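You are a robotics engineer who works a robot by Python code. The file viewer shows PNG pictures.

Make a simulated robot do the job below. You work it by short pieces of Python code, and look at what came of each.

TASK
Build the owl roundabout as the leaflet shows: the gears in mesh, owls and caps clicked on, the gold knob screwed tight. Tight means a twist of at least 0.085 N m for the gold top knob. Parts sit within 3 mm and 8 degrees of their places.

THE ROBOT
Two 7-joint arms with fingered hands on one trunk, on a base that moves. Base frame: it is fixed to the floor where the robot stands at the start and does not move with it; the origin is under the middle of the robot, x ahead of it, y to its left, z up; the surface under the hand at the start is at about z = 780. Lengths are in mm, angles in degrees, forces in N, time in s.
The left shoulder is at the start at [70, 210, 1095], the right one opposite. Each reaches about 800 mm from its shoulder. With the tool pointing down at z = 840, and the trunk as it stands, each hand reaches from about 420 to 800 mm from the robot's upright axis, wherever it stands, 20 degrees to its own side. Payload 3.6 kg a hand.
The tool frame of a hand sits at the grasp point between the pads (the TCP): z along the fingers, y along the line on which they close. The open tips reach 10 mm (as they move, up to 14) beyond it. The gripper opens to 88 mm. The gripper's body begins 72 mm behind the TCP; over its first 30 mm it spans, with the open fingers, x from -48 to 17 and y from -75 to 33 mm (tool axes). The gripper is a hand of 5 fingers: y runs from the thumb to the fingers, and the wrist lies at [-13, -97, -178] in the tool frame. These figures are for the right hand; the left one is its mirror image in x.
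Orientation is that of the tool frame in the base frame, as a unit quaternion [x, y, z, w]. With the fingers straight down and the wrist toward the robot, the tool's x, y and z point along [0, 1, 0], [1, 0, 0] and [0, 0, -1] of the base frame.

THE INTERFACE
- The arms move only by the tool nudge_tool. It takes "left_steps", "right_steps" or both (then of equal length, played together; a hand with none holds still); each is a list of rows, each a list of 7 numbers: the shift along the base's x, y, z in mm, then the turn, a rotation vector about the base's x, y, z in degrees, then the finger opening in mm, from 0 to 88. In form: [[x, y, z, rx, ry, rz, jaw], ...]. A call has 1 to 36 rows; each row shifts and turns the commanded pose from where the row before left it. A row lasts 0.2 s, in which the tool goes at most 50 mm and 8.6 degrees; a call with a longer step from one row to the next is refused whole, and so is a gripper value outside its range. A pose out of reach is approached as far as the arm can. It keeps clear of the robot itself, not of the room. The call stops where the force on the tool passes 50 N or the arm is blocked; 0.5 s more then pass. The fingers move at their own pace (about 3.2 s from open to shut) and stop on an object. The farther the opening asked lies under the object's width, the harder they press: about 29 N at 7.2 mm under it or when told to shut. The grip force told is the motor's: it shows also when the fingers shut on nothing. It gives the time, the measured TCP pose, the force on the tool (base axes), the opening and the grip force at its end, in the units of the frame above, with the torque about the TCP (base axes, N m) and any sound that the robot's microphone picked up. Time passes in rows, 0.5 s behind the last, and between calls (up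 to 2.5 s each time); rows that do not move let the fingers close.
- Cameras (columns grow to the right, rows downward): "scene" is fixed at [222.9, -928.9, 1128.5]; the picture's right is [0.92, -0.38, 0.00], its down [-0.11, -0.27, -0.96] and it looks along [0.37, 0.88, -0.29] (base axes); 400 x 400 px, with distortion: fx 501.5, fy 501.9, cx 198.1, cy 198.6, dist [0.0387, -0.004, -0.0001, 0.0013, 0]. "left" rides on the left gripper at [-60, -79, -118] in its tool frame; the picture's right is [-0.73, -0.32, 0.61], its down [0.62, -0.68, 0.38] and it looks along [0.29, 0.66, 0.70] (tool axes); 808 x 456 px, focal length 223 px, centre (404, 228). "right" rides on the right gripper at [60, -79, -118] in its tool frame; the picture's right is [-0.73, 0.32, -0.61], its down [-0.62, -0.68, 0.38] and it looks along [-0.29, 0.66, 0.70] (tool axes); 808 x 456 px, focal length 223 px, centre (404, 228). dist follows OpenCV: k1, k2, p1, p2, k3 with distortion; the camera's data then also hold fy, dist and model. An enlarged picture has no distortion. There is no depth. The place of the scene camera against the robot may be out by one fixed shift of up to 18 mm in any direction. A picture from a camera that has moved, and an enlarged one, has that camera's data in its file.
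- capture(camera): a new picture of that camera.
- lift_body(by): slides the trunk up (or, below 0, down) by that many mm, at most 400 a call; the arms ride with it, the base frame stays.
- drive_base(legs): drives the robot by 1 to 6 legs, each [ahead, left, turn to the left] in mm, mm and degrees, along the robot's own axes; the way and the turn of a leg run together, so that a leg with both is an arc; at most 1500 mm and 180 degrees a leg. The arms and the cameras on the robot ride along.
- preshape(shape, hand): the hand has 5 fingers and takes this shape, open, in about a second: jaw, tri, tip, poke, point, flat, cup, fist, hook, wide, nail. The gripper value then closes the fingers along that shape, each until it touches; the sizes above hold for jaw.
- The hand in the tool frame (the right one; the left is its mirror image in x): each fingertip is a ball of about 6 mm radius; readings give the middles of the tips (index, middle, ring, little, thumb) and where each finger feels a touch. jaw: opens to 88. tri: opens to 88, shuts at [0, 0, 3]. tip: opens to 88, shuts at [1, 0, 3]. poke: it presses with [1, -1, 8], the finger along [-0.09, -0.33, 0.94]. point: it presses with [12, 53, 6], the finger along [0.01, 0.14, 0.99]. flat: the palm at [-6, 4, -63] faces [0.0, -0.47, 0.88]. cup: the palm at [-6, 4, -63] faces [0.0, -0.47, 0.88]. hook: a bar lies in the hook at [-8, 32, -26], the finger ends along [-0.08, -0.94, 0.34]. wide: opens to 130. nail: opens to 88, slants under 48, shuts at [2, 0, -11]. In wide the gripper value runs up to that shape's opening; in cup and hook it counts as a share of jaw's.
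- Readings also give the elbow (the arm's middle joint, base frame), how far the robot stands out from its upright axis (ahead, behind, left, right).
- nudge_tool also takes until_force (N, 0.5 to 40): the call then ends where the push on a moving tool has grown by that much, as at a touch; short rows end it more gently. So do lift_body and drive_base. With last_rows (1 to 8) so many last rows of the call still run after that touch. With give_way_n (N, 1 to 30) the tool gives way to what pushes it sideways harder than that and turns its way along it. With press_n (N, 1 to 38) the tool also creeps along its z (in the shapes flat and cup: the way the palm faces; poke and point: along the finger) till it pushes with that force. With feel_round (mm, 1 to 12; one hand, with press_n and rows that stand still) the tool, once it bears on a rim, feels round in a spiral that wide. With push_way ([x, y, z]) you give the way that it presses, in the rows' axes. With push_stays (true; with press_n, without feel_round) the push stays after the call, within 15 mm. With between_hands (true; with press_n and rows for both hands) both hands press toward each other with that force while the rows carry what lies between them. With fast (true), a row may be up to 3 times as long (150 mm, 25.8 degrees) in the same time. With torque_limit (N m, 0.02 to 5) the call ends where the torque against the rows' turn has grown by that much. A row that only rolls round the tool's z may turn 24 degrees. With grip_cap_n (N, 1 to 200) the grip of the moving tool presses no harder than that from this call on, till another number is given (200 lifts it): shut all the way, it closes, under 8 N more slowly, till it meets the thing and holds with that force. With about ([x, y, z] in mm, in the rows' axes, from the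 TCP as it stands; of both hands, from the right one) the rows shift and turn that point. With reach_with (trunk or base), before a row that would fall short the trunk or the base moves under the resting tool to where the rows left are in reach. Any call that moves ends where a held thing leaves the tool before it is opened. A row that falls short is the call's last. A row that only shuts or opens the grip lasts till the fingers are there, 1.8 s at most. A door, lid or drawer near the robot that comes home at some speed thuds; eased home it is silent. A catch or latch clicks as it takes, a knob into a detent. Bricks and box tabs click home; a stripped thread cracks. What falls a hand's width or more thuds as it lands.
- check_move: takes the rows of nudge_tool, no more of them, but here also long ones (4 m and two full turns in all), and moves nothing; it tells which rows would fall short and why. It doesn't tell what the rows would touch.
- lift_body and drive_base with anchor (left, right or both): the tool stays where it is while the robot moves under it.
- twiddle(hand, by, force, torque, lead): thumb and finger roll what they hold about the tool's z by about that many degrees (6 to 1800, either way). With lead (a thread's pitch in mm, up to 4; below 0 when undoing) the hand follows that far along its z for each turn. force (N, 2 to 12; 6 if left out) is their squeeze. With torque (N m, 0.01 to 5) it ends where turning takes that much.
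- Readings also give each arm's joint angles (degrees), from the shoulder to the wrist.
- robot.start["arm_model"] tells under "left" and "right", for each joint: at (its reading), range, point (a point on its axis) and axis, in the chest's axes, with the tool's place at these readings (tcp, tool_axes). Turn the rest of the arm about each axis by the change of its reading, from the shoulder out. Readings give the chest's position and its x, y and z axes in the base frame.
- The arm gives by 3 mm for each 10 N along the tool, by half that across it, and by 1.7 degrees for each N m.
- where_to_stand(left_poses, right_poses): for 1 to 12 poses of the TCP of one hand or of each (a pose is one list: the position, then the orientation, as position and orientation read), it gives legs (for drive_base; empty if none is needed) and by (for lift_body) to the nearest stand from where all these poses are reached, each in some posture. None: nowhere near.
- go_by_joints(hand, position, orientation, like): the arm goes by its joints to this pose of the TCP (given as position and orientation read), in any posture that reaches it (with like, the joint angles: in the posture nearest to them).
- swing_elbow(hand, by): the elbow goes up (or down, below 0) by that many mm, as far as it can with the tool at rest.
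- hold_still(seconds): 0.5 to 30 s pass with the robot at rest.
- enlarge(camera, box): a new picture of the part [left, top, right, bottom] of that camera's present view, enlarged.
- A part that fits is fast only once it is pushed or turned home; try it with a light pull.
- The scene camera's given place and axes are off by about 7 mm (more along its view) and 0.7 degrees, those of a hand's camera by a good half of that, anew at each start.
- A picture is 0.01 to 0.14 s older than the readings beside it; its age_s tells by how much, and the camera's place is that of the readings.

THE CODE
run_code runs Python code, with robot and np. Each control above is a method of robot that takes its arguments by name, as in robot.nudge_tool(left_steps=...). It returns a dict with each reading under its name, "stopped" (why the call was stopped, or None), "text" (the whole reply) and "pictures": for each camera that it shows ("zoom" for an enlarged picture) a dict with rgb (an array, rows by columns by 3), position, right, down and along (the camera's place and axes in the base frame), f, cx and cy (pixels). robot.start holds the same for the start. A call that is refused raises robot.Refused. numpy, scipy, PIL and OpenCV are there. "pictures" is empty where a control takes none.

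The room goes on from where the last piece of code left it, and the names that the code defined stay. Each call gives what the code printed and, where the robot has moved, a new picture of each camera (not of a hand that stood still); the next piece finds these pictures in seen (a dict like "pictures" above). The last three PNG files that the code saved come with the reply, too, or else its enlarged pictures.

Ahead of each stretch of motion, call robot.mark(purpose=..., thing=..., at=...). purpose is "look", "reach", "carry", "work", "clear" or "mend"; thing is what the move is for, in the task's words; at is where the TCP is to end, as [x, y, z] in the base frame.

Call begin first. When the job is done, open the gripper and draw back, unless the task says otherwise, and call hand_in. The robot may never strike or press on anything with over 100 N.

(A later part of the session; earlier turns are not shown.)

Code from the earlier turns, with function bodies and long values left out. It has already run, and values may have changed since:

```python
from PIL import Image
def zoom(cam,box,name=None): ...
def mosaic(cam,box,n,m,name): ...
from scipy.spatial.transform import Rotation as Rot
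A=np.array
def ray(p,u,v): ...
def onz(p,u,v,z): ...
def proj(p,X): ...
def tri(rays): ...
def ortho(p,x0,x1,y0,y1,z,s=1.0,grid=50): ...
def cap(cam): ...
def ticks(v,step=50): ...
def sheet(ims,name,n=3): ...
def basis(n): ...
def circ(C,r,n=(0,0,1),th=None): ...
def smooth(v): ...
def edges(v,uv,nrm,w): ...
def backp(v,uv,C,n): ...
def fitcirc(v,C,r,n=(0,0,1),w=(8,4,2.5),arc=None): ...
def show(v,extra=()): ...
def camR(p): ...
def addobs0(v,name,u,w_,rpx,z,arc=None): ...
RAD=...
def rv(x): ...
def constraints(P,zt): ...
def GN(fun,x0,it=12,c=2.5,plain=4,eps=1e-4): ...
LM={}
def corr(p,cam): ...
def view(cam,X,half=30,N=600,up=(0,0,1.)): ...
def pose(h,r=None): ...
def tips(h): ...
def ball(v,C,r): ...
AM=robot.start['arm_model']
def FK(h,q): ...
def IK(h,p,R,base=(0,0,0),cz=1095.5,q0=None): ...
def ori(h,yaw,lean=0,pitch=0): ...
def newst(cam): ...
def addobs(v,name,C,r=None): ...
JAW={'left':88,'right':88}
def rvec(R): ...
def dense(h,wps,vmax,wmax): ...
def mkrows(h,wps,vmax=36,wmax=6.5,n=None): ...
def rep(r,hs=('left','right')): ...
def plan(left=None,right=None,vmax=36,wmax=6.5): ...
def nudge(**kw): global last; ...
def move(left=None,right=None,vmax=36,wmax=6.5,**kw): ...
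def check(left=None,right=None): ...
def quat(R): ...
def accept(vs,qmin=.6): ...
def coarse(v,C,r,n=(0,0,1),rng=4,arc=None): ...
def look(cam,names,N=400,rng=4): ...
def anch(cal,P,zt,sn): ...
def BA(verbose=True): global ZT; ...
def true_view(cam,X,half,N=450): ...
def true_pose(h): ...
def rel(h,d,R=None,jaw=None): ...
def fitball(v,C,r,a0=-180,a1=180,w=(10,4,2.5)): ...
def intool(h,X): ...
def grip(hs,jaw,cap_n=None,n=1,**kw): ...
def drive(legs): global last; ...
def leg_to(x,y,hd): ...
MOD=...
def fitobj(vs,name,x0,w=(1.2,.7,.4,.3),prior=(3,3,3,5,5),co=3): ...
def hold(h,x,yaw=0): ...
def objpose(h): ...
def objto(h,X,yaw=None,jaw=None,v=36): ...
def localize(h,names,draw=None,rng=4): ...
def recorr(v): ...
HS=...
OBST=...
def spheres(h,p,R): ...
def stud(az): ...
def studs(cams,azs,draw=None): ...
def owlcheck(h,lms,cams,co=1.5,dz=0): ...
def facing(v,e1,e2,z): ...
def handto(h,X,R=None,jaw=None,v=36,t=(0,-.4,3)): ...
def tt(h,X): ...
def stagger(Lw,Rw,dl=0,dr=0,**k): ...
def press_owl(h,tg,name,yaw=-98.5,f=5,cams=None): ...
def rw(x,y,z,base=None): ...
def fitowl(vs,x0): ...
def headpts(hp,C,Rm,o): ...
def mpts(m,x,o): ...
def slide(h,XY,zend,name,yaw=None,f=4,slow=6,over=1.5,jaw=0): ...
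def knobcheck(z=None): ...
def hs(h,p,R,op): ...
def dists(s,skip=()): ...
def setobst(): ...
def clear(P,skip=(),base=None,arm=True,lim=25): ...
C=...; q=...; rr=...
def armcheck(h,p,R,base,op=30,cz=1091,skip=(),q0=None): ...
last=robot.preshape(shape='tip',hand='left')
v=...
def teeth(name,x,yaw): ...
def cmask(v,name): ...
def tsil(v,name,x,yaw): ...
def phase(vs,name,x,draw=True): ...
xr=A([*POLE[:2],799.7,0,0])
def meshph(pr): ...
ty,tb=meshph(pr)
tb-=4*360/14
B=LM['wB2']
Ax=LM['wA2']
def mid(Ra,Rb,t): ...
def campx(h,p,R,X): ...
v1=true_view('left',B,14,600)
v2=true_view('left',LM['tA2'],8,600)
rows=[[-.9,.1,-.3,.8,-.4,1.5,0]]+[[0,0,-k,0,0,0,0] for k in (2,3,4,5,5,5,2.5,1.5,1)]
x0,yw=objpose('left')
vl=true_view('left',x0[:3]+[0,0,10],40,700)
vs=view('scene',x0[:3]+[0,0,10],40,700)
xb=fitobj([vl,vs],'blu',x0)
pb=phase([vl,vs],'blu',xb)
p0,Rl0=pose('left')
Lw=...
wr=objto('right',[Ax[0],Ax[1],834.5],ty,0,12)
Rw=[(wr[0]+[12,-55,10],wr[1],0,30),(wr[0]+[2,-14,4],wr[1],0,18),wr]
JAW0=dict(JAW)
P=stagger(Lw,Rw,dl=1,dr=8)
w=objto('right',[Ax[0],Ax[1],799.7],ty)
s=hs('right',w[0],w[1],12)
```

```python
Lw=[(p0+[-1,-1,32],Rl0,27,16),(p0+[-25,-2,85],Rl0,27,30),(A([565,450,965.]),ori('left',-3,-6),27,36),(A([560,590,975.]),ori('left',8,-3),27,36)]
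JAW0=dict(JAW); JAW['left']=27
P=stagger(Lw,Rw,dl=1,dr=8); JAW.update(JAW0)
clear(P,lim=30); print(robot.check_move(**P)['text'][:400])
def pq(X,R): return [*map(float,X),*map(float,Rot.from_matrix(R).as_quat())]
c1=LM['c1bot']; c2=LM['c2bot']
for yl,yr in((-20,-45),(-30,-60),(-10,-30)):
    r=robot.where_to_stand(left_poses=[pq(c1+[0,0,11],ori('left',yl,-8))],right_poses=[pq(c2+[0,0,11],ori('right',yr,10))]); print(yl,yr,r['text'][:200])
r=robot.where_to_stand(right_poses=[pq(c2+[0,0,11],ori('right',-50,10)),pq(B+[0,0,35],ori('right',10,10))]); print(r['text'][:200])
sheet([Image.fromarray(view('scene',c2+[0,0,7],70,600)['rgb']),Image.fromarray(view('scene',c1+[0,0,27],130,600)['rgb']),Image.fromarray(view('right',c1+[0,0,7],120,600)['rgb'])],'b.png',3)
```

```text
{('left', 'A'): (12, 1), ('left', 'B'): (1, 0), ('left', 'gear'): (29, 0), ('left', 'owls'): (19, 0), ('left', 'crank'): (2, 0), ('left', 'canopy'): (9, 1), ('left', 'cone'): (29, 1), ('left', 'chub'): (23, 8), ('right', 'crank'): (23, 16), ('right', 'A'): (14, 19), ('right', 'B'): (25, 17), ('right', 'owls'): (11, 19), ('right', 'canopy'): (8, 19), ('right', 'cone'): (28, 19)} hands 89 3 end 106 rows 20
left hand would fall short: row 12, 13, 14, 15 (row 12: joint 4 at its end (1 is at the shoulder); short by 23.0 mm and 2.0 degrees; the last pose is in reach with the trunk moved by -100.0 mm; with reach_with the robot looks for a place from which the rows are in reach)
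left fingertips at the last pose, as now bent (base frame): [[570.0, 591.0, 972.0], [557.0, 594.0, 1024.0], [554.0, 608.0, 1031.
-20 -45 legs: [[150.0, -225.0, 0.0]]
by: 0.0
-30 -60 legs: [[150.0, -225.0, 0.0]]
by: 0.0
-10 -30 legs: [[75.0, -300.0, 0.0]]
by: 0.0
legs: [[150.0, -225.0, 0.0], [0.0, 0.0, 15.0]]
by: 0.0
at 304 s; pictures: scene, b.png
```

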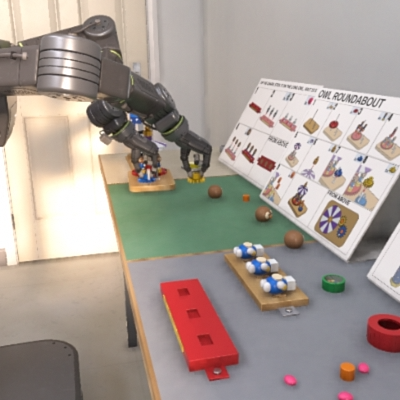

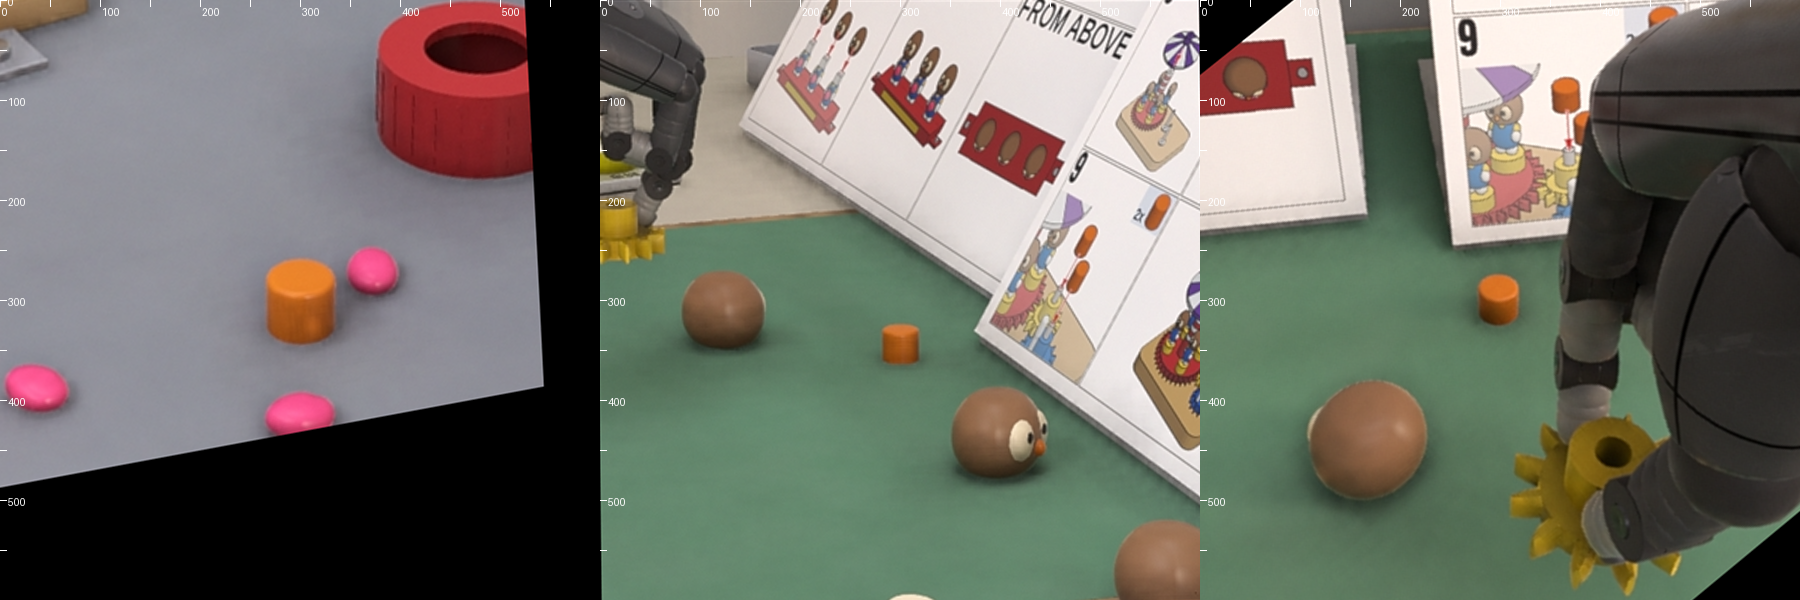

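```python
Lw=[(p0+[-1,-1,32],Rl0,27,16),(p0+[-20,-4,90],Rl0,27,30),(A([575,440,975.]),ori('left',-5,-7),27,36),(A([612,600,978.]),ori('left',8,-4),27,36)]
JAW0=dict(JAW); JAW['left']=27
P=stagger(Lw,Rw,dl=1,dr=8); JAW.update(JAW0)
clear(P,lim=30); t=robot.check_move(**P)['text']; print(t[:200])
if t.startswith('every'):
    robot.mark(purpose='carry',thing='yellow gear',at=wr[0].round(1).tolist())
    nudge(**P)
    for c in ('left','right','scene'): cap(c)
    localize('right',['wA2','tB2','glue','c1bot'],'a.png',rng=3)
    x0,yw=objpose('right'); print(x0,yw)
    vr=true_view('right',x0[:3]+[0,0,0],45,800); vs=view('scene',x0[:3]+[0,0,0],45,800)
    xy_=fitobj([vr,vs],'yel',x0); py=phase([vr,vs],'yel',xy_)
    sheet([show(vr),show(vs,[circ(A([Ax[0],Ax[1],822]),3.5)])],'b.png',2)
```

```text
{('left', 'A'): (12, 1), ('left', 'B'): (1, 0), ('left', 'gear'): (29, 0), ('left', 'owls'): (19, 0), ('left', 'crank'): (2, 0), ('left', 'canopy'): (9, 1), ('left', 'cone'): (29, 1), ('left', 'chub'): (26, 7), ('right', 'crank'): (23, 16), ('right', 'A'): (14, 19), ('right', 'B'): (25, 17), ('right', 'owls'): (11, 19), ('right', 'canopy'): (8, 19), ('right', 'cone'): (28, 19)} hands 88 3 end 97 rows 20
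every row is in reach
left fingertips at the last pose, as now bent (base frame): [[622.0, 601.0, 975.0], [609.0, 603.0, 1027.0], [606.0, 617.0, 1034.0], [604.0, 626.0, 1039.0], [597.0, 597.0, 976.0]]
right_touch: [[-1.7, 8.1, 3.0], -, -, -, [-0.4, -8.8, 2.8]]
left joints allow a turn about the tool's z of: [140.0, -40.0]
right joints allow a turn about the tool's z of: [120.0, -120.0]
left [612.3, 598.9, 976.9] rot [3.9  0.16 8.2 ] F [-0.4, -0.2, 0.1] T [-0.02, 0.02, 0.0] gap 28.8 grip 0.0
   q [149.3, 62.0, -140.7, 138.7, 71.3, -74.9, 87.3] tips [[0.0, 19.7, 3.1], [7.1, -2.7, -39.9], [-0.5, -19.8, 1.6]]
right [635.7, 365.2, 852.5] rot [11.21 -1.3  -8.61] F [0.4, -0.1, -0.3] T [0.0, -0.01, 0.03] gap 10.6 grip 4.6
   q [98.5, 19.9, -111.7, 115.3, -132.5, 68.4, -65.7] tips [[0.1, 12.3, 4.3], [-6.9, -2.0, -47.1], [0.4, -12.6, 2.9]]
t 310.1 base [157.1, 402.0, -8.0] chest [161.8, 400.1, 1093.6]
wA2 d [-1.31  1.08  0.  ] r 8.95 q 0.39
tB2 d [ 1.   -2.76  0.  ] r 2.05 q 0.24
glue d [-1.97  0.08  0.  ] r 18.99 q 0.34
c1bot d [-5.69  2.75  0.  ] r 8.0 q 0.0
skip wA2
skip tB2
skip glue
skip c1bot
right station [0. 0. 0.] [0. 0. 0.] chi 0.0 0
[635.72 364.56 834.94   0.01  -0.09] 21.544127689764547
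yel [632.7  364.3  833.31   0.4    2.42] q [0.48, 0.42] sd [0.16 0.14 0.05 0.37 0.46]
yel phase 20.54 contrast 4578
at 310 s; pictures: scene, right, left, a.png, b.png
```

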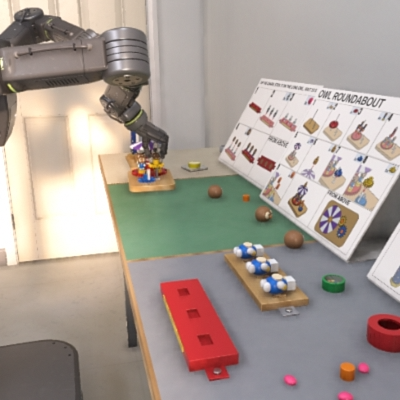

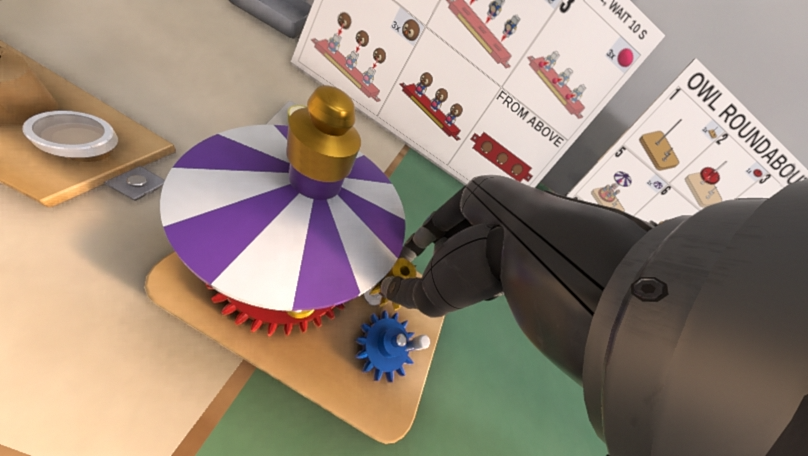

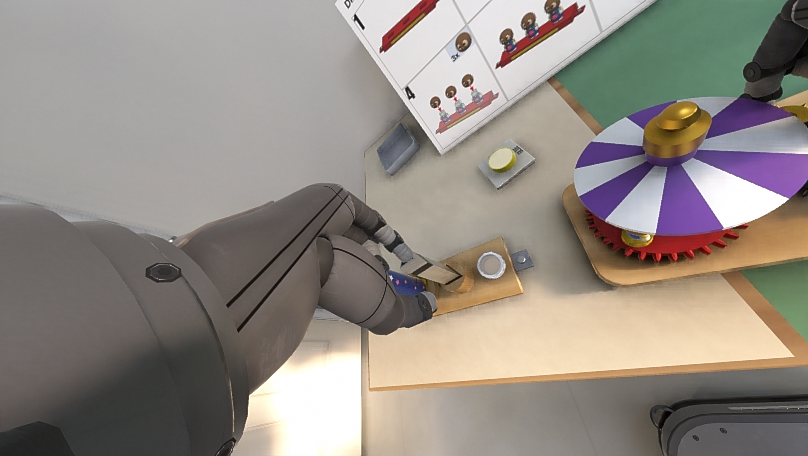

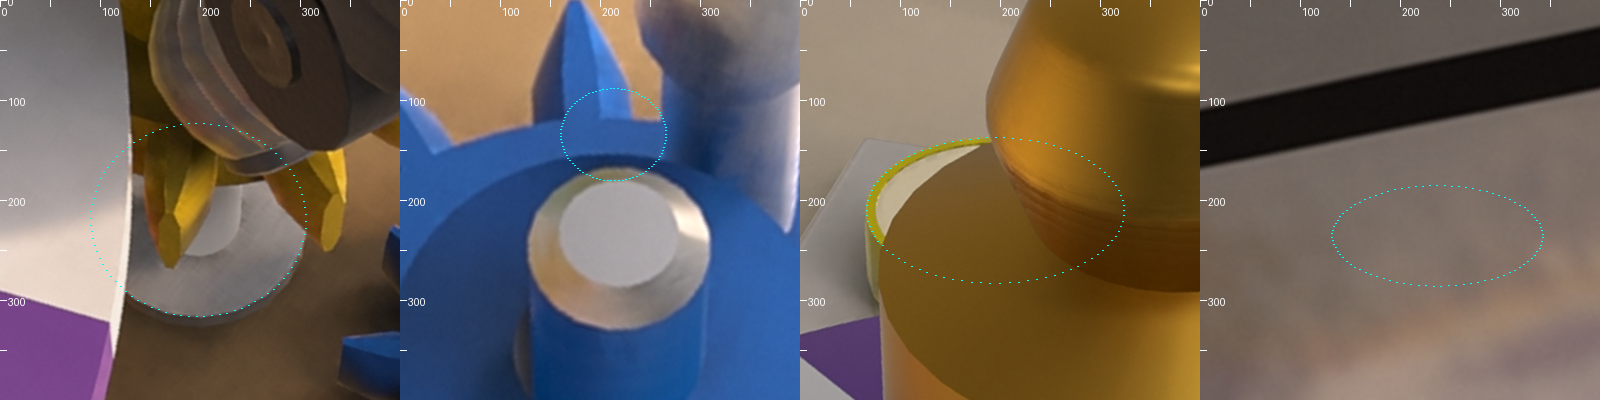

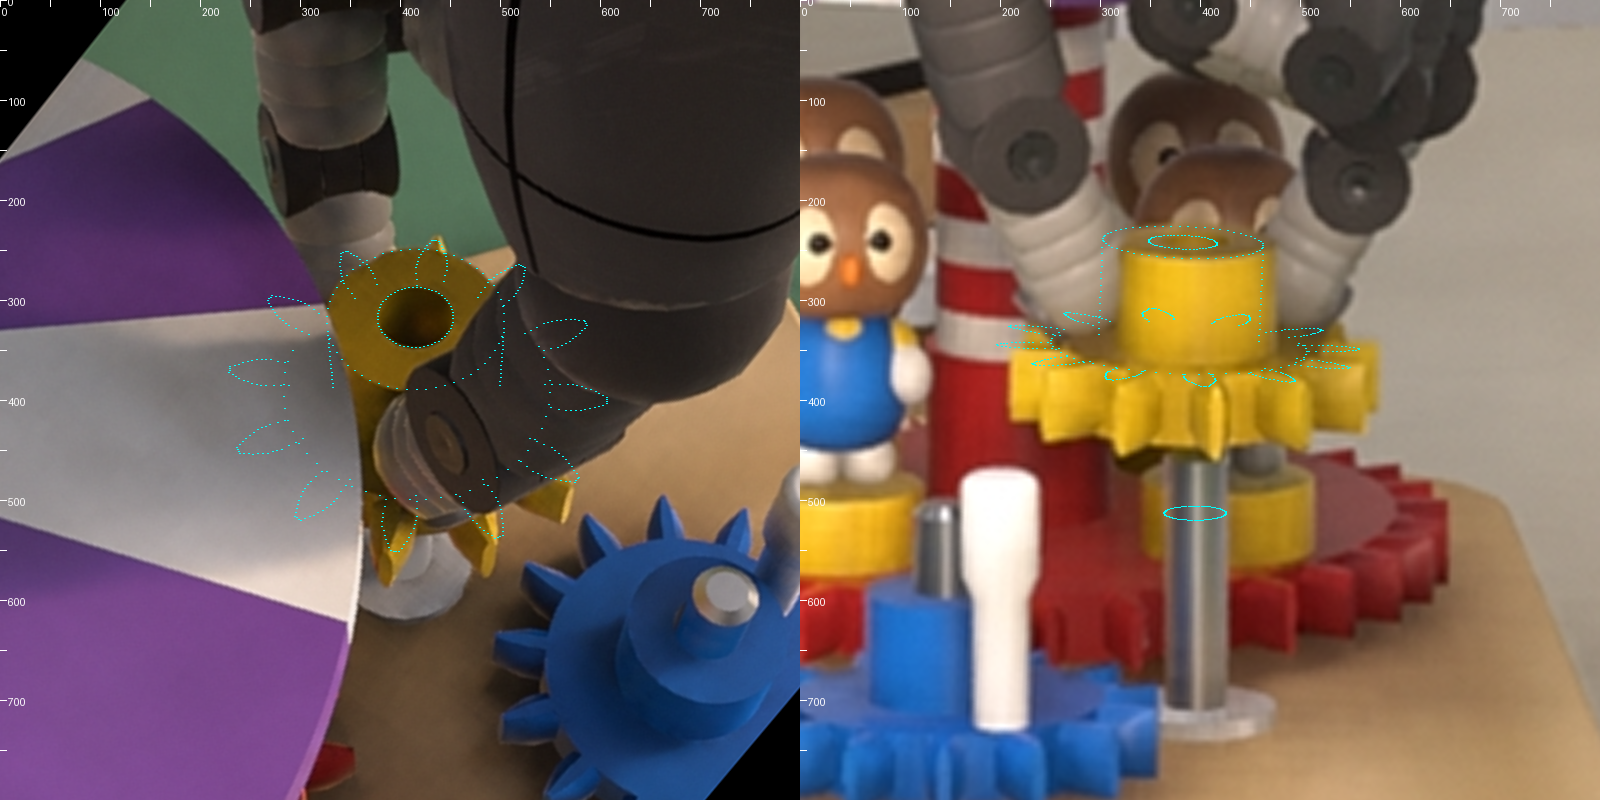

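```python
print(MOD['axle'])
va=view('scene',Ax+[0,0,12],18,500); xa=fitobj([va],'axle',[*Ax,0,0],prior=(1,.3,.2,.1,.1),co=0)
vb=view('scene',B+[0,0,22],14,500)
RAD['tA2']=RAD['tB2']=2.29
v=view('right',LM['tB2'],8,400); C0=onz(v,(219,234),829.82); print(C0); C,rr,q=fitcirc(v,C0,2.29,w=(5,3,2.5)); print(C,rr,q)
localize('right',['tB2'],rng=1.6)
vr=true_view('right',x0[:3]+[0,0,8],28,700); vs=view('scene',x0[:3]+[0,0,8],28,700)
xy_=fitobj([vr,vs],'yel',[634.7,364.2,833.4,0,0],co=0); py=phase([vr,vs],'yel',xy_)
sheet([show(vr),show(vs,[circ(A([Ax[0],Ax[1],822]),3.5)])],'b.png',2)
v1=true_view('right',Ax,12,500); v2=true_view('right',B+[0,0,12],30,500); pb=phase([v2],'blu',[*B,0,0])
sheet([show(va),show(vb,[circ(B+[0,0,28.5],3.5),circ(B+[0,0,20],9)]),show(v1,[circ(Ax,9),circ(Ax,3.5)]),show(v2,[circ(B+[0,0,20],9),circ(LM['tB2'],2.29)])],'a.png',4)
```

```text
{'c': [(0, 9, 'n'), (30.2, 2.1, 't'), (-1.5, 9, 'b')], 's': [(2, 27, 3.5)]}
axle [635.   364.21 799.9   -0.    -0.  ] q [0.36] sd [0.12 0.3  0.1  0.1  0.1 ]
Traceback (most recent call last):
  File "code94", line 5, in <module>
    v=view('right',LM['tB2'],8,400); C0=onz(v,(219,234),829.82); print(C0); C,rr,q=fitcirc(v,C0,2.29,w=(5,3,2.5)); print(C,rr,q)
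                                        ~~~^^^^^^^^^^^^^^^^^^^^
TypeError: onz() missing 1 required positional argument: 'z'
at 310 s; pictures: 964_zoom.png, 965_zoom.png, 966_zoom.png
```

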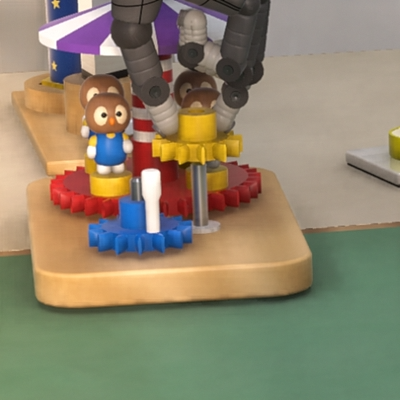

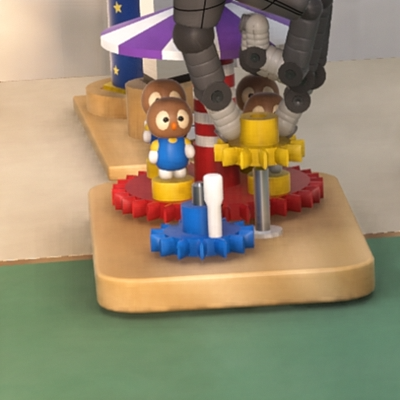

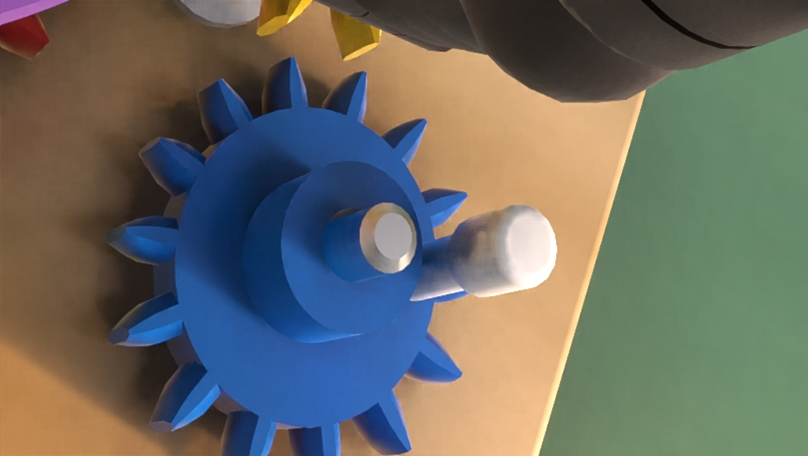

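```python
localize('right',['tB2'],rng=1.8)
vr=true_view('right',x0[:3]+[0,0,8],28,700); vs=view('scene',x0[:3]+[0,0,8],28,700)
xy_=fitobj([vr,vs],'yel',[634.7,363.8,833.4,0,0],co=0); py=phase([vr,vs],'yel',xy_)
sheet([show(vr),show(vs,[circ(A([Ax[0],Ax[1],822]),3.5)])],'b.png',2)
v1=true_view('right',Ax,12,500); v2=true_view('right',B+[0,0,12],30,500); pb=phase([v2],'blu',[*B,0,0])
v3=true_view('right',xr[:3]+[-35,-5,0],50,500); pr=phase([v3],'red',xr); print(meshph(pr))
sheet([show(va),show(vb,[circ(B+[0,0,28.5],3.5),circ(B+[0,0,20],9)]),show(v1,[circ(Ax,9),circ(Ax,3.5)]),show(v2,[circ(B+[0,0,20],9),circ(LM['tB2'],2.29)]),show(v3)],'a.png',3)
```

```text
tB2 d [-1.36  0.89  0.  ] r 2.3 q 0.93
right station [ 1.07 -0.49  0.75] [-0.01 -0.02  0.01] chi 3.1 1
yel [634.84 363.69 833.48   0.84   0.33] q [0.5, 0.69] sd [0.1  0.11 0.04 0.31 0.31]
yel phase 19.98 contrast 12793
blu phase 20.64 contrast 19865
red phase 8.9 contrast 8585
(np.float64(23.142175353195057), np.float64(19.409670982045263))
at 310 s; pictures: b.png, a.png
```

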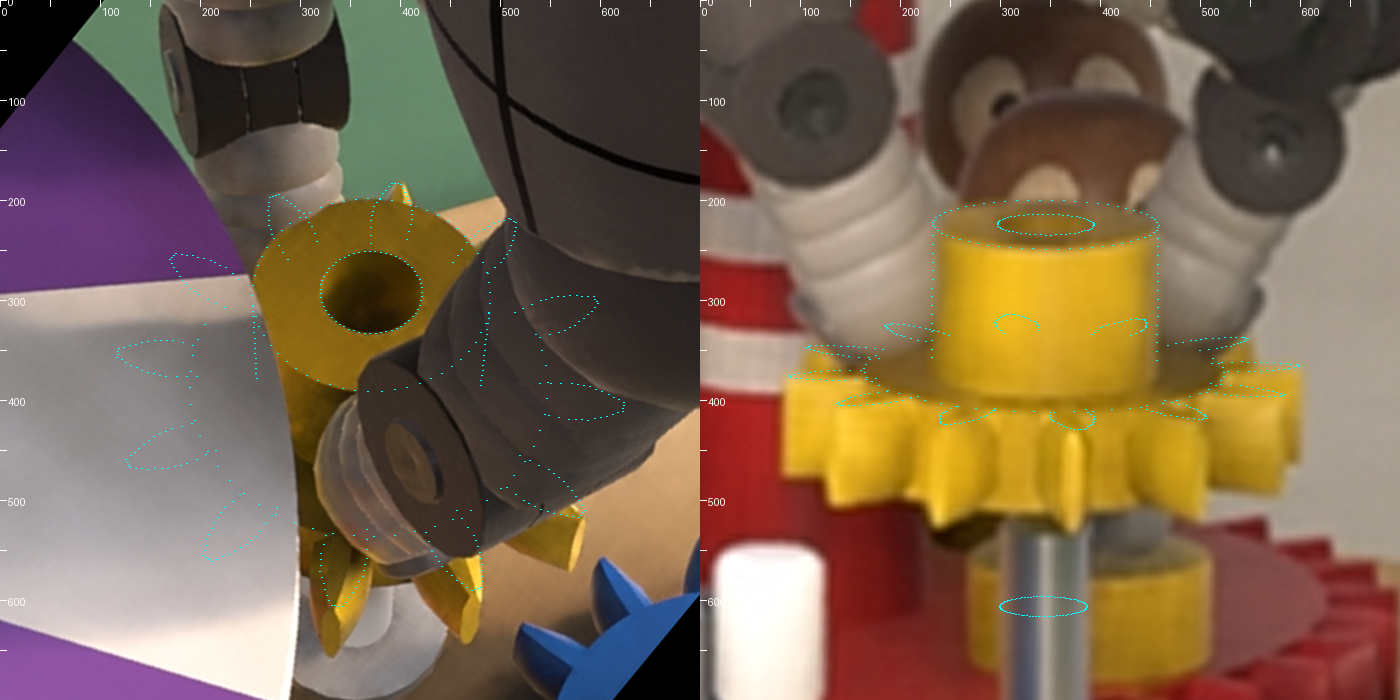

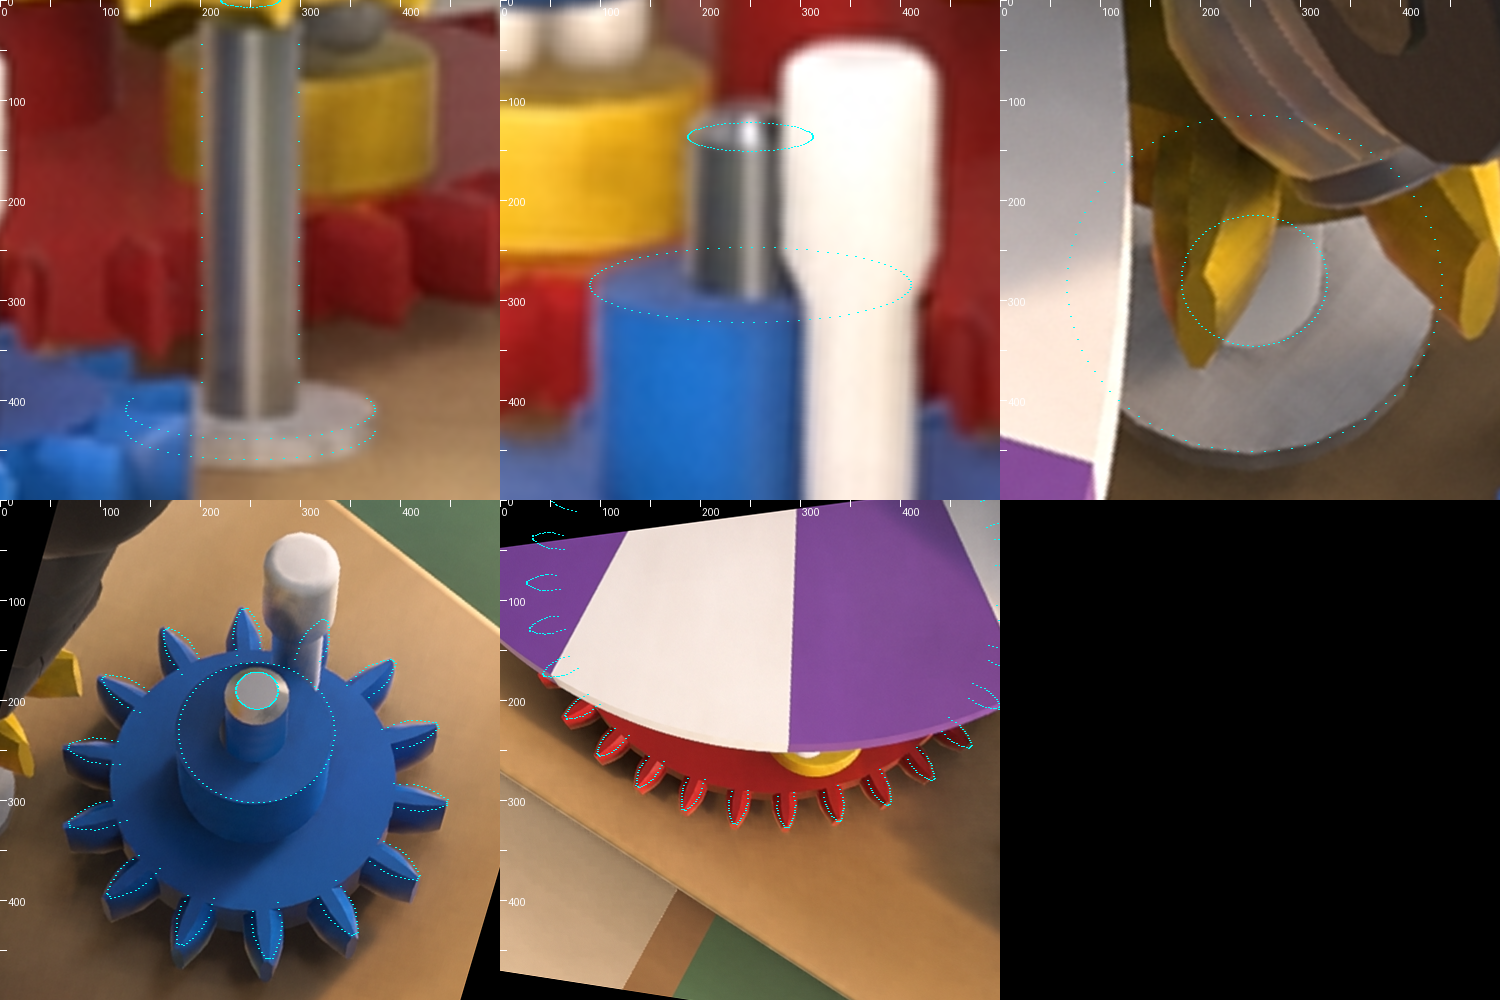

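```python
hold('right',xy_,py)
slide('right',Ax,799.7,'yellow gear',yaw=22.0,f=4,over=1.0)
for c in ('right','scene'): cap(c)
localize('right',['tB2'],rng=1.8)
x0,yw=objpose('right'); print(x0,yw)
vr=true_view('right',x0[:3]+[0,0,10],45,700); vs=view('scene',x0[:3]+[0,0,10],45,700)
xy_=fitobj([vr,vs],'yel',x0,co=1.5); py=phase([vr,vs],'yel',xy_)
sheet([show(vr),show(vs,[circ(A([Ax[0],Ax[1],828.5]),3.5),circ(A([B[0],B[1],828.5]),3.5)])],'b.png',2)
```

```text
in tool [-5.13 -1.97 19.16]
[ 0.    0.87 -0.71] [-0.83 -0.35  2.02]
right_touch: [[-1.7, 8.5, 3.2], -, -, -, [-3.2, -10.5, 4.4]]
right joints allow a turn about the tool's z of: [120.0, -120.0]
right [636.0, 367.4, 817.9] rot [10.23 -1.46 -6.5 ] F [0.3, 0.2, 1.9] T [0.02, -0.01, 0.01] gap 10.7 grip 4.5
   q [94.7, 18.7, -114.3, 113.3, -137.8, 66.5, -65.6] tips [[0.5, 11.4, 3.8], [-6.9, -2.0, -47.1], [-0.1, -12.6, 2.3]]
t 312.7 base [157.1, 402.0, -8.0] chest [161.7, 400.3, 1093.6]
tB2 d [-0.43  2.05  0.  ] r 2.28 q 0.91
right station [ 0.15 -1.51  0.76] [-0.02  0.   -0.  ] chi 3.7 1
[634.3  364.42 798.89  -0.19   0.07] 22.044769982383777
yel [635.16 364.61 800.1   -0.28  -0.46] q [0.31, 0.57] sd [0.12 0.14 0.04 0.37 0.35]
yel phase 24.07 contrast 4339
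at 313 s; pictures: scene, right, b.png
```

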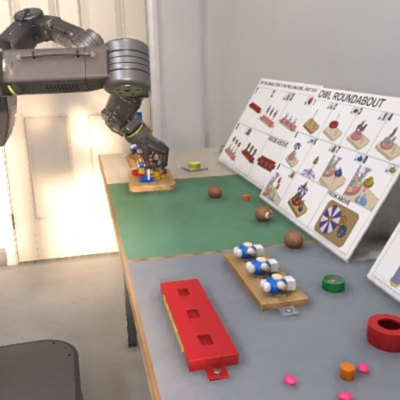

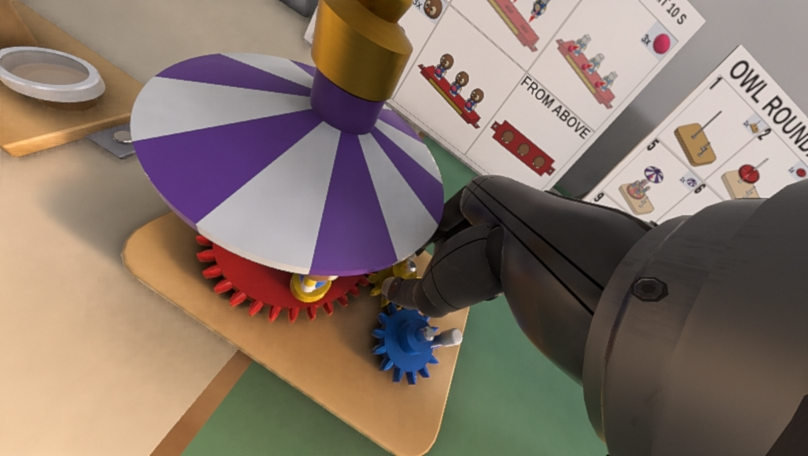

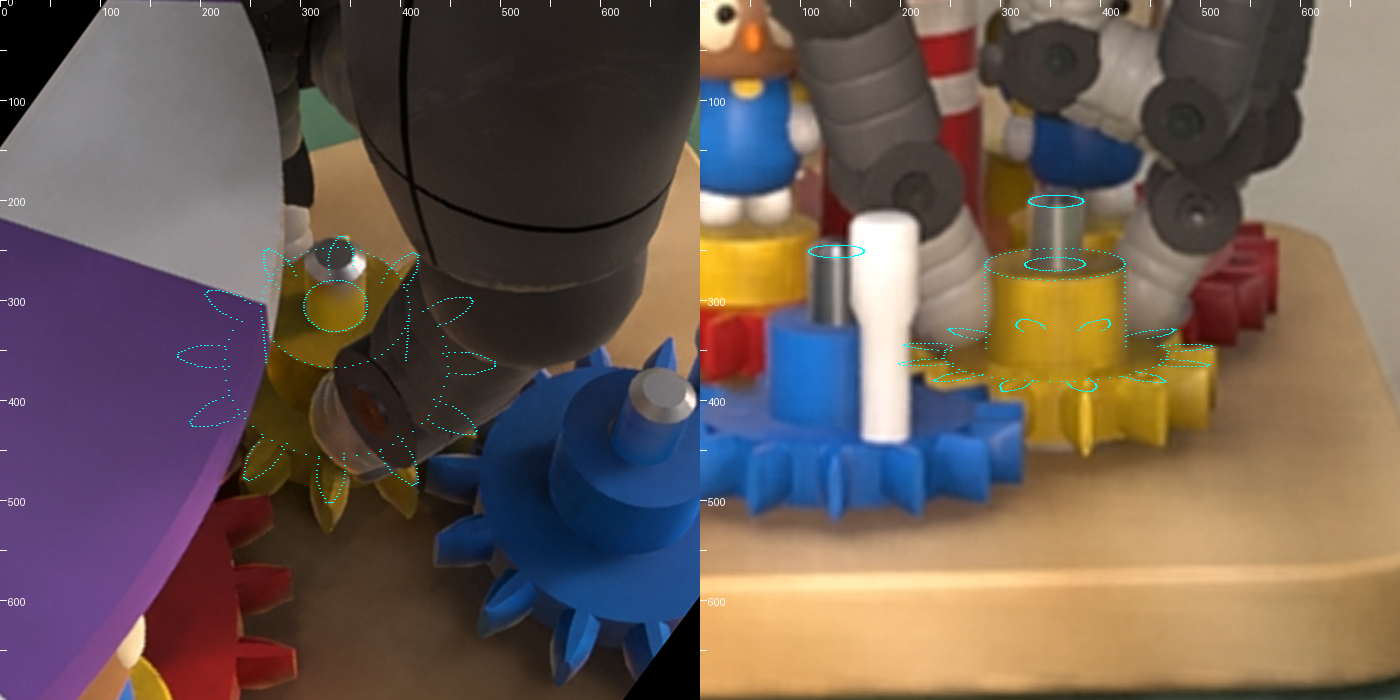

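```python
v=view('scene',c2+[0,0,7],70,600)
for n,(u,w_) in dict(ch1=(373,271),ch2=(300,414),ch3=(37,388)).items():
    X=onz(v,u,w_,ZT+5); OBST[n]=(X[0],X[1],ZT+11,8.5); print(n,X,X[:2]-c2[:2],np.degrees(np.arctan2(*(X[:2]-c2[:2])[::-1])))
X=onz(v,480,48,ZT+22); print('ring',X); OBST['rring']=(X[0],X[1],ZT+23,28)
v1=view('scene',c1+[0,0,27],130,600); print('leaflet corner',onz(v1,378,338,ZT),onz(v1,598,508,ZT),'h1',onz(v1,123,310,ZT+16))
print(HS)
def mg(h,q):
    rg=A(AM[h]['range']); return int(np.minimum(q-rg[:,0],rg[:,1]-q).min())
for base in [(150,150,-8),(150,100,-8),(170,130,-15),(170,170,-20),(150,60,0),(190,170,-10),(190,200,-25)]:
    print(base)
    for h,X,y,l in [('right',c2+[0,0,12],-50,8),('right',B+[0,0,33],25,8),('right',Ax+[0,0,33],0,8),('left',c1+[0,0,12],-25,-10),('left',Ax+[0,0,33],-20,-10),('left',B+[0,0,33],10,-10)]:
        q,e,d=armcheck(h,X,ori(h,y,l),base,op=14); print('  ',h,X[:2].round(),q,e,mg(h,q),d if base==(150,150,-8) else '')
```

```text
ch1 [ 585.63 -538.15  784.92] [23.04 -0.24] -0.5903860449992822
ch2 [ 534.93 -569.8   784.92] [-27.66 -31.89] -130.93666001495689
ch3 [ 497.   -523.78  784.92] [-65.6   14.13] 167.843708223925
ring [ 659.62 -497.82  801.92]
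leaflet corner [832.43 135.34 779.92] [792.74 -98.79 779.92] h1 [727.73 179.41 795.92]
[[   7.   24.    3.    7.]
 [  -7.   24.    3.    7.]
 [   0.  -24.    3.    8.]
 [   7.   30.  -22.    9.]
 [  -7.   30.  -22.    9.]
 [   0.   25.  -50.   16.]
 [   0.  -31.  -20.   10.]
 [   5.  -35.  -50.   14.]
 [   7.  -35.  -72.   13.]
 [ -25.   10.  -40.   15.]
 [ -30.   -5.  -48.   12.]
 [ -28.   22.  -40.   14.]
 [   0.   15.  -78.   16.]
 [ -30.   15.  -80.   17.]
 [   0.  -12.  -88.   17.]
 [ -30.  -12.  -90.   18.]
 [ -14.  -42. -108.   33.]
 [ -13.  -62. -135.   42.]
 [ -13.  -97. -178.   52.]
 [  62.  -84. -124.   28.]]
(150, 150, -8)
   right [ 563. -538.] [  75.   81.  -96.   71. -108.   36. -132.] 0.0 40 {'ch1': -5, 'ch2': 20}
   right [600. 346.] [  86.  -13. -101.   83. -127.   60. -101.] 0.0 10 {'A': 10, 'B': 2, 'gear': 29, 'owls': 21, 'crank': 4, 'canopy': 15, 'cone': 35}
   right [635. 364.] [  75.  -23.  -91.   67. -141.   78.  -91.] 1.1 0 {'A': 2, 'B': 15, 'gear': 18, 'owls': 11, 'crank': 22, 'canopy': 9, 'cone': 29}
   left [786. 123.] [  84.   21. -104.   79.   50.  -55.   55.] 0.0 26 {'h1': 32}
   left [635. 364.] [  83.   76. -100.  131.   42.  -61.   53.] 0.0 13 {'pole': 28, 'A': 2, 'B': 20, 'gear': 18, 'owls': 10, 'crank': 28, 'canopy': -11, 'cone': 1, 'chub': 19}
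   left [600. 346.] [ 118.   54. -140.  137.   44.  -77.  107.] 0.0 4 {'A': 9, 'B': 2, 'gear': 30, 'owls': 16, 'crank': 4, 'canopy': -3, 'cone': 17}
(150, 100, -8)
   right [ 563. -538.] [  73.   84.  -94.   85. -120.   40. -116.] 0.0 41 
   right [600. 346.] [  80.  -22.  -96.   71. -130.   63. -107.] 0.0 1 
   right [635. 364.] [  72.  -23.  -90.   68. -145.   71.  -90.] 34.0 0 
   left [786. 123.] [  92.   27. -116.   85.   54.  -48.   59.] 0.0 31 
   left [635. 364.] [ 76.  85. -92. 129.  46. -55.  44.] 0.0 15 
   left [600. 346.] [ 112.   72. -133.  138.   39.  -79.   91.] 0.0 2 
(170, 130, -15)
   right [ 563. -538.] [  76.   75.  -95.   77. -115.   39. -125.] 0.0 42 
   right [600. 346.] [  72.  -23.  -91.   76. -137.   68. -113.] 0.2 0 
   right [635. 364.] [  69.  -23.  -90.   75. -148.   72.  -91.] 38.3 0 
   left [786. 123.] [  89.   36. -111.   95.   47.  -56.   65.] 0.0 25 
   left [635. 364.] [ 40.  95. -61. 139.  39. -55.  55.] 0.0 5 
   left [600. 346.] [ 124.   78. -147.  144.   39.  -81.   95.] 11.0 0 
(170, 170, -20)
   right [ 563. -538.] [  79.   63.  -98.   60. -102.   37. -140.] 0.0 32 
   right [600. 346.] [  78.  -21.  -96.   81. -131.   63. -111.] 0.0 2 
   right [635. 364.] [  68.  -23.  -90.   77. -147.   73.  -94.] 30.9 0 
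   left [786. 123.] [  92.   36. -114.   95.   47.  -58.   71.] 0.0 23 
   left [635. 364.] [ 42.  96. -65. 143.  35. -61.  63.] 0.0 1 
   left [600. 346.] [ 124.   76. -147.  144.   43.  -81.  100.] 24.4 0 
(150, 60, 0)
   right [ 563. -538.] [  68.   98.  -94.   98. -128.   40. -104.] 0.0 36 
   right [600. 346.] [  82.  -20.  -97.   68. -129.   63. -103.] 0.0 3 
   right [635. 364.] [  74.  -23.  -90.   62. -143.   73.  -87.] 28.7 0 
   left [786. 123.] [  87.   22. -108.   79.   56.  -47.   48.] 0.0 34 
   left [635. 364.] [  90.   76. -106.  121.   51.  -49.   37.] 0.0 23 
   left [600. 346.] [ 105.   67. -125.  131.   41.  -73.   83.] 0.0 8 
(190, 170, -10)
   right [ 563. -538.] [  68.   83.  -89.   72. -104.   35. -138.] 0.0 34 
   right [600. 346.] [  89.  -12. -104.   94. -129.   61.  -92.] 0.0 11 
   right [635. 364.] [  91.  -23. -106.   79. -126.   72.  -74.] 0.0 0 
   left [786. 123.] [  82.   24. -100.   89.   44.  -64.   62.] 0.0 17 
   left [635. 364.] [  85.   80. -104.  141.   37.  -66.   61.] 0.0 3 
   left [600. 346.] [ 122.   47. -147.  144.   47.  -79.  120.] 6.2 0 
(190, 200, -25)
   right [ 563. -538.] [  77.   54.  -94.   47.  -93.   37. -155.] 0.0 17 
   right [600. 346.] [  78.  -20.  -97.   87. -131.   63. -110.] 0.0 3 
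   right [635. 364.] [  66.  -23.  -90.   83. -149.   76.  -96.] 26.0 0 
   left [786. 123.] [  93.   39. -116.  101.   45.  -62.   78.] 0.0 19 
   left [635. 364.] [ 31. 100. -55. 144.  40. -59.  67.] 22.9 0 
   left [600. 346.] [ 124.   75. -147.  144.   50.  -81.  104.] 47.7 0
at 313 s; pictures: 982_zoom.png, 983_zoom.png
```

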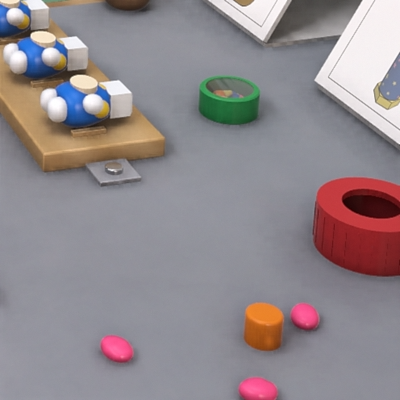

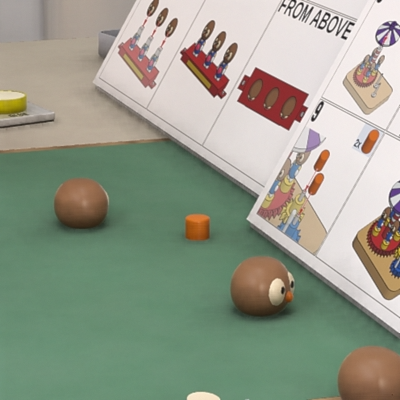

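```python
res=[]
for bx in (120,145,170):
  for by in (150,190,230):
    for hd in (-8,0,8,16):
        base=(bx,by,hd); m=[]
        for h,X,y,l in [('right',c2+[0,0,12],-70,8),('right',Ax+[0,0,33],8,8),('left',c1+[0,0,12],-25,-10),('left',B+[0,0,33],-20,-10)]:
            q,e=IK(h,X,ori(h,y,l),base,1093); m.append(mg(h,q)-int(e))
        res.append((min(m),base,m))
for r in sorted(res,reverse=True)[:10]: print(r)
base=sorted(res,reverse=True)[0][1]
for y in (-10,0,10,20): print(y,armcheck('right',Ax+[0,0,33],ori('right',y,8),base,op=14),armcheck('right',Ax+[0,0,48],ori('right',y,8),base,op=26)[2])
for y in (-60,-70,-80): print(y,armcheck('right',c2+[0,0,12],ori('right',y,8),base,op=28))
for y in (-10,-20,-30): print(y,armcheck('left',B+[0,0,33],ori('left',y,-10),base,op=14))
```

```text
(17, (145, 150, 8), [24, 18, 17, 19])
(17, (120, 190, 0), [40, 17, 19, 18])
(15, (145, 230, 0), [44, 21, 15, 15])
(14, (170, 190, 8), [28, 18, 14, 14])
(13, (170, 150, 8), [42, 17, 20, 13])
(13, (145, 190, 0), [40, 16, 23, 13])
(13, (120, 230, -8), [30, 14, 25, 13])
(11, (120, 150, 8), [22, 19, 11, 24])
(10, (170, 230, 0), [18, 20, 19, 10])
(10, (145, 150, 0), [28, 10, 29, 12])
-10 (array([ 103.,  -13., -120.,   80., -111.,   69.,  -57.]), 0.0, {'A': 2, 'B': 18, 'gear': 19, 'owls': 14, 'crank': 25, 'canopy': 5, 'cone': 25}) {'A': 13, 'B': 20, 'gear': 32, 'owls': 15, 'crank': 28, 'canopy': 11, 'cone': 26}
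0 (array([ 101.,   -8., -117.,   84., -117.,   65.,  -64.]), 0.0, {'A': 2, 'B': 15, 'gear': 18, 'owls': 11, 'crank': 22, 'canopy': 9, 'cone': 29}) {'A': 13, 'B': 18, 'gear': 33, 'owls': 13, 'crank': 25, 'canopy': 9, 'cone': 28}
10 (array([  98.,   -4., -114.,   86., -121.,   62.,  -74.]), 0.0, {'A': 2, 'B': 14, 'gear': 18, 'owls': 9, 'crank': 19, 'canopy': 6, 'cone': 26}) {'A': 13, 'B': 16, 'gear': 32, 'owls': 9, 'crank': 22, 'canopy': 5, 'cone': 24}
20 (array([  93.,    1., -108.,   88., -125.,   59.,  -87.]), 0.0, {'A': 2, 'B': 13, 'gear': 17, 'owls': 6, 'crank': 17, 'canopy': 2, 'cone': 22}) {'A': 13, 'B': 15, 'gear': 31, 'owls': 6, 'crank': 20, 'canopy': 1, 'cone': 19}
-60 (array([  70.,  103., -100.,   78., -112.,   33., -114.]), 0.0, {'ch1': -1, 'ch2': 18})
-70 (array([ 105.,  105., -123.,   80., -125.,   48., -105.]), 0.0, {'ch1': 3, 'ch2': 15})
-80 (array([  70.,  100.,  -98.,   80., -123.,   48.,  -87.]), 0.0, {'ch1': 6, 'ch2': 11})
-10 (array([ 100.,   44., -117.,  125.,   43.,  -65.,   76.]), 0.0, {'A': 13, 'B': 2, 'gear': 33, 'owls': 20, 'crank': 0, 'canopy': 4, 'cone': 24})
-20 (array([  96.,   49., -113.,  125.,   43.,  -59.,   62.]), 0.0, {'A': 15, 'B': 2, 'owls': 23, 'crank': -2, 'canopy': 7, 'cone': 27})
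-30 (array([  93.,   52., -110.,  124.,   47.,  -53.,   48.]), 0.0, {'A': 17, 'B': 2, 'owls': 25, 'crank': -5, 'canopy': 7, 'cone': 26})
at 313 s; pictures: none, as the robot has not moved
```

```python
p1,Rr0=pose('right')
Rw=[(p1+[0,-2,26],Rr0,25,14),(p1+[8,-45,55],Rr0,25,28),(A([620,30,900.]),ori('right',-42,8),25,36)]
JAW0=dict(JAW); JAW['right']=25
P=dict(right_steps=[[0,0,0,0,0,0,25]]+mkrows('right',Rw)); JAW.update(JAW0)
clear(P,lim=30); t=robot.check_move(**P)['text']; print(t[:100])
if t.startswith('every'):
    robot.mark(purpose='clear',thing='yellow gear',at=[620,30,900])
    nudge(**P)
    if not last['stopped']:
        robot.mark(purpose='reach',thing='orange caps',at=[563,-538,792])
        last=robot.preshape(shape='tri',hand='right'); JAW['right']=88
        drive([leg_to(128,185,2)])
for c in ('left','right','scene'): cap(c)
vs=view('scene',A([625,380,830.]),75,900)
sheet([show(vs,[circ(A([Ax[0],Ax[1],819.7]),9),circ(A([B[0],B[1],819.7]),9)])],'b.png',2)
```

```text
{('right', 'A'): (2, 0), ('right', 'B'): (12, 0), ('right', 'gear'): (6, 0), ('right', 'owls'): (10, 0), ('right', 'crank'): (19, 0), ('right', 'canopy'): (7, 2), ('right', 'cone'): (26, 1)} hands 107 3 end 351 rows 15
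every row is in reach
right fingertips at the last pose, as now bent (base frame): [[627.0, 23.0, 89
right joints allow a turn about the tool's z of: [70.0, -60.0]
right [619.0, 29.6, 899.2] rot [  7.72  -2.9  -42.14] F [-0.7, 0.3, 0.3] T [0.0, 0.03, 0.02] gap 27.6 grip 0.0
   q [112.2, 68.1, -119.3, 122.0, -126.1, 71.9, -81.2] tips [[0.2, 18.6, 2.3], [-6.7, -4.2, -40.2], [0.5, -19.1, 2.0]]
t 317.8 base [157.1, 402.0, -8.0] chest [160.1, 399.2, 1093.5]
left [542.3, 457.1, 977.0] rot [ 4.15  0.57 18.16] F [0.2, -0.7, 0.1] T [0.04, -0.02, 0.0] gap 28.8 grip 0.0
   q [149.3, 62.1, -140.7, 138.7, 71.2, -74.8, 87.2] tips [[0.0, 19.7, 3.1], [7.1, -2.7, -39.9], [-0.5, -19.8, 1.6]]
right [649.2, -101.0, 898.3] rot [  7.89  -2.14 -31.88] F [0.3, 0.0, 0.3] T [0.01, 0.0, 0.0] gap 85.8 grip 0.0
   q [112.2, 68.1, -119.3, 122.0, -126.1, 71.9, -81.2] tips [[7.6, 49.3, 2.1], [-8.5, 49.7, 3.9], [-0.1, -49.7, 1.1]]
t 320.8 base [129.2, 181.6, 2.8] chest [132.7, 182.3, 1092.9]
at 321 s; pictures: scene, right, left, b.png
```

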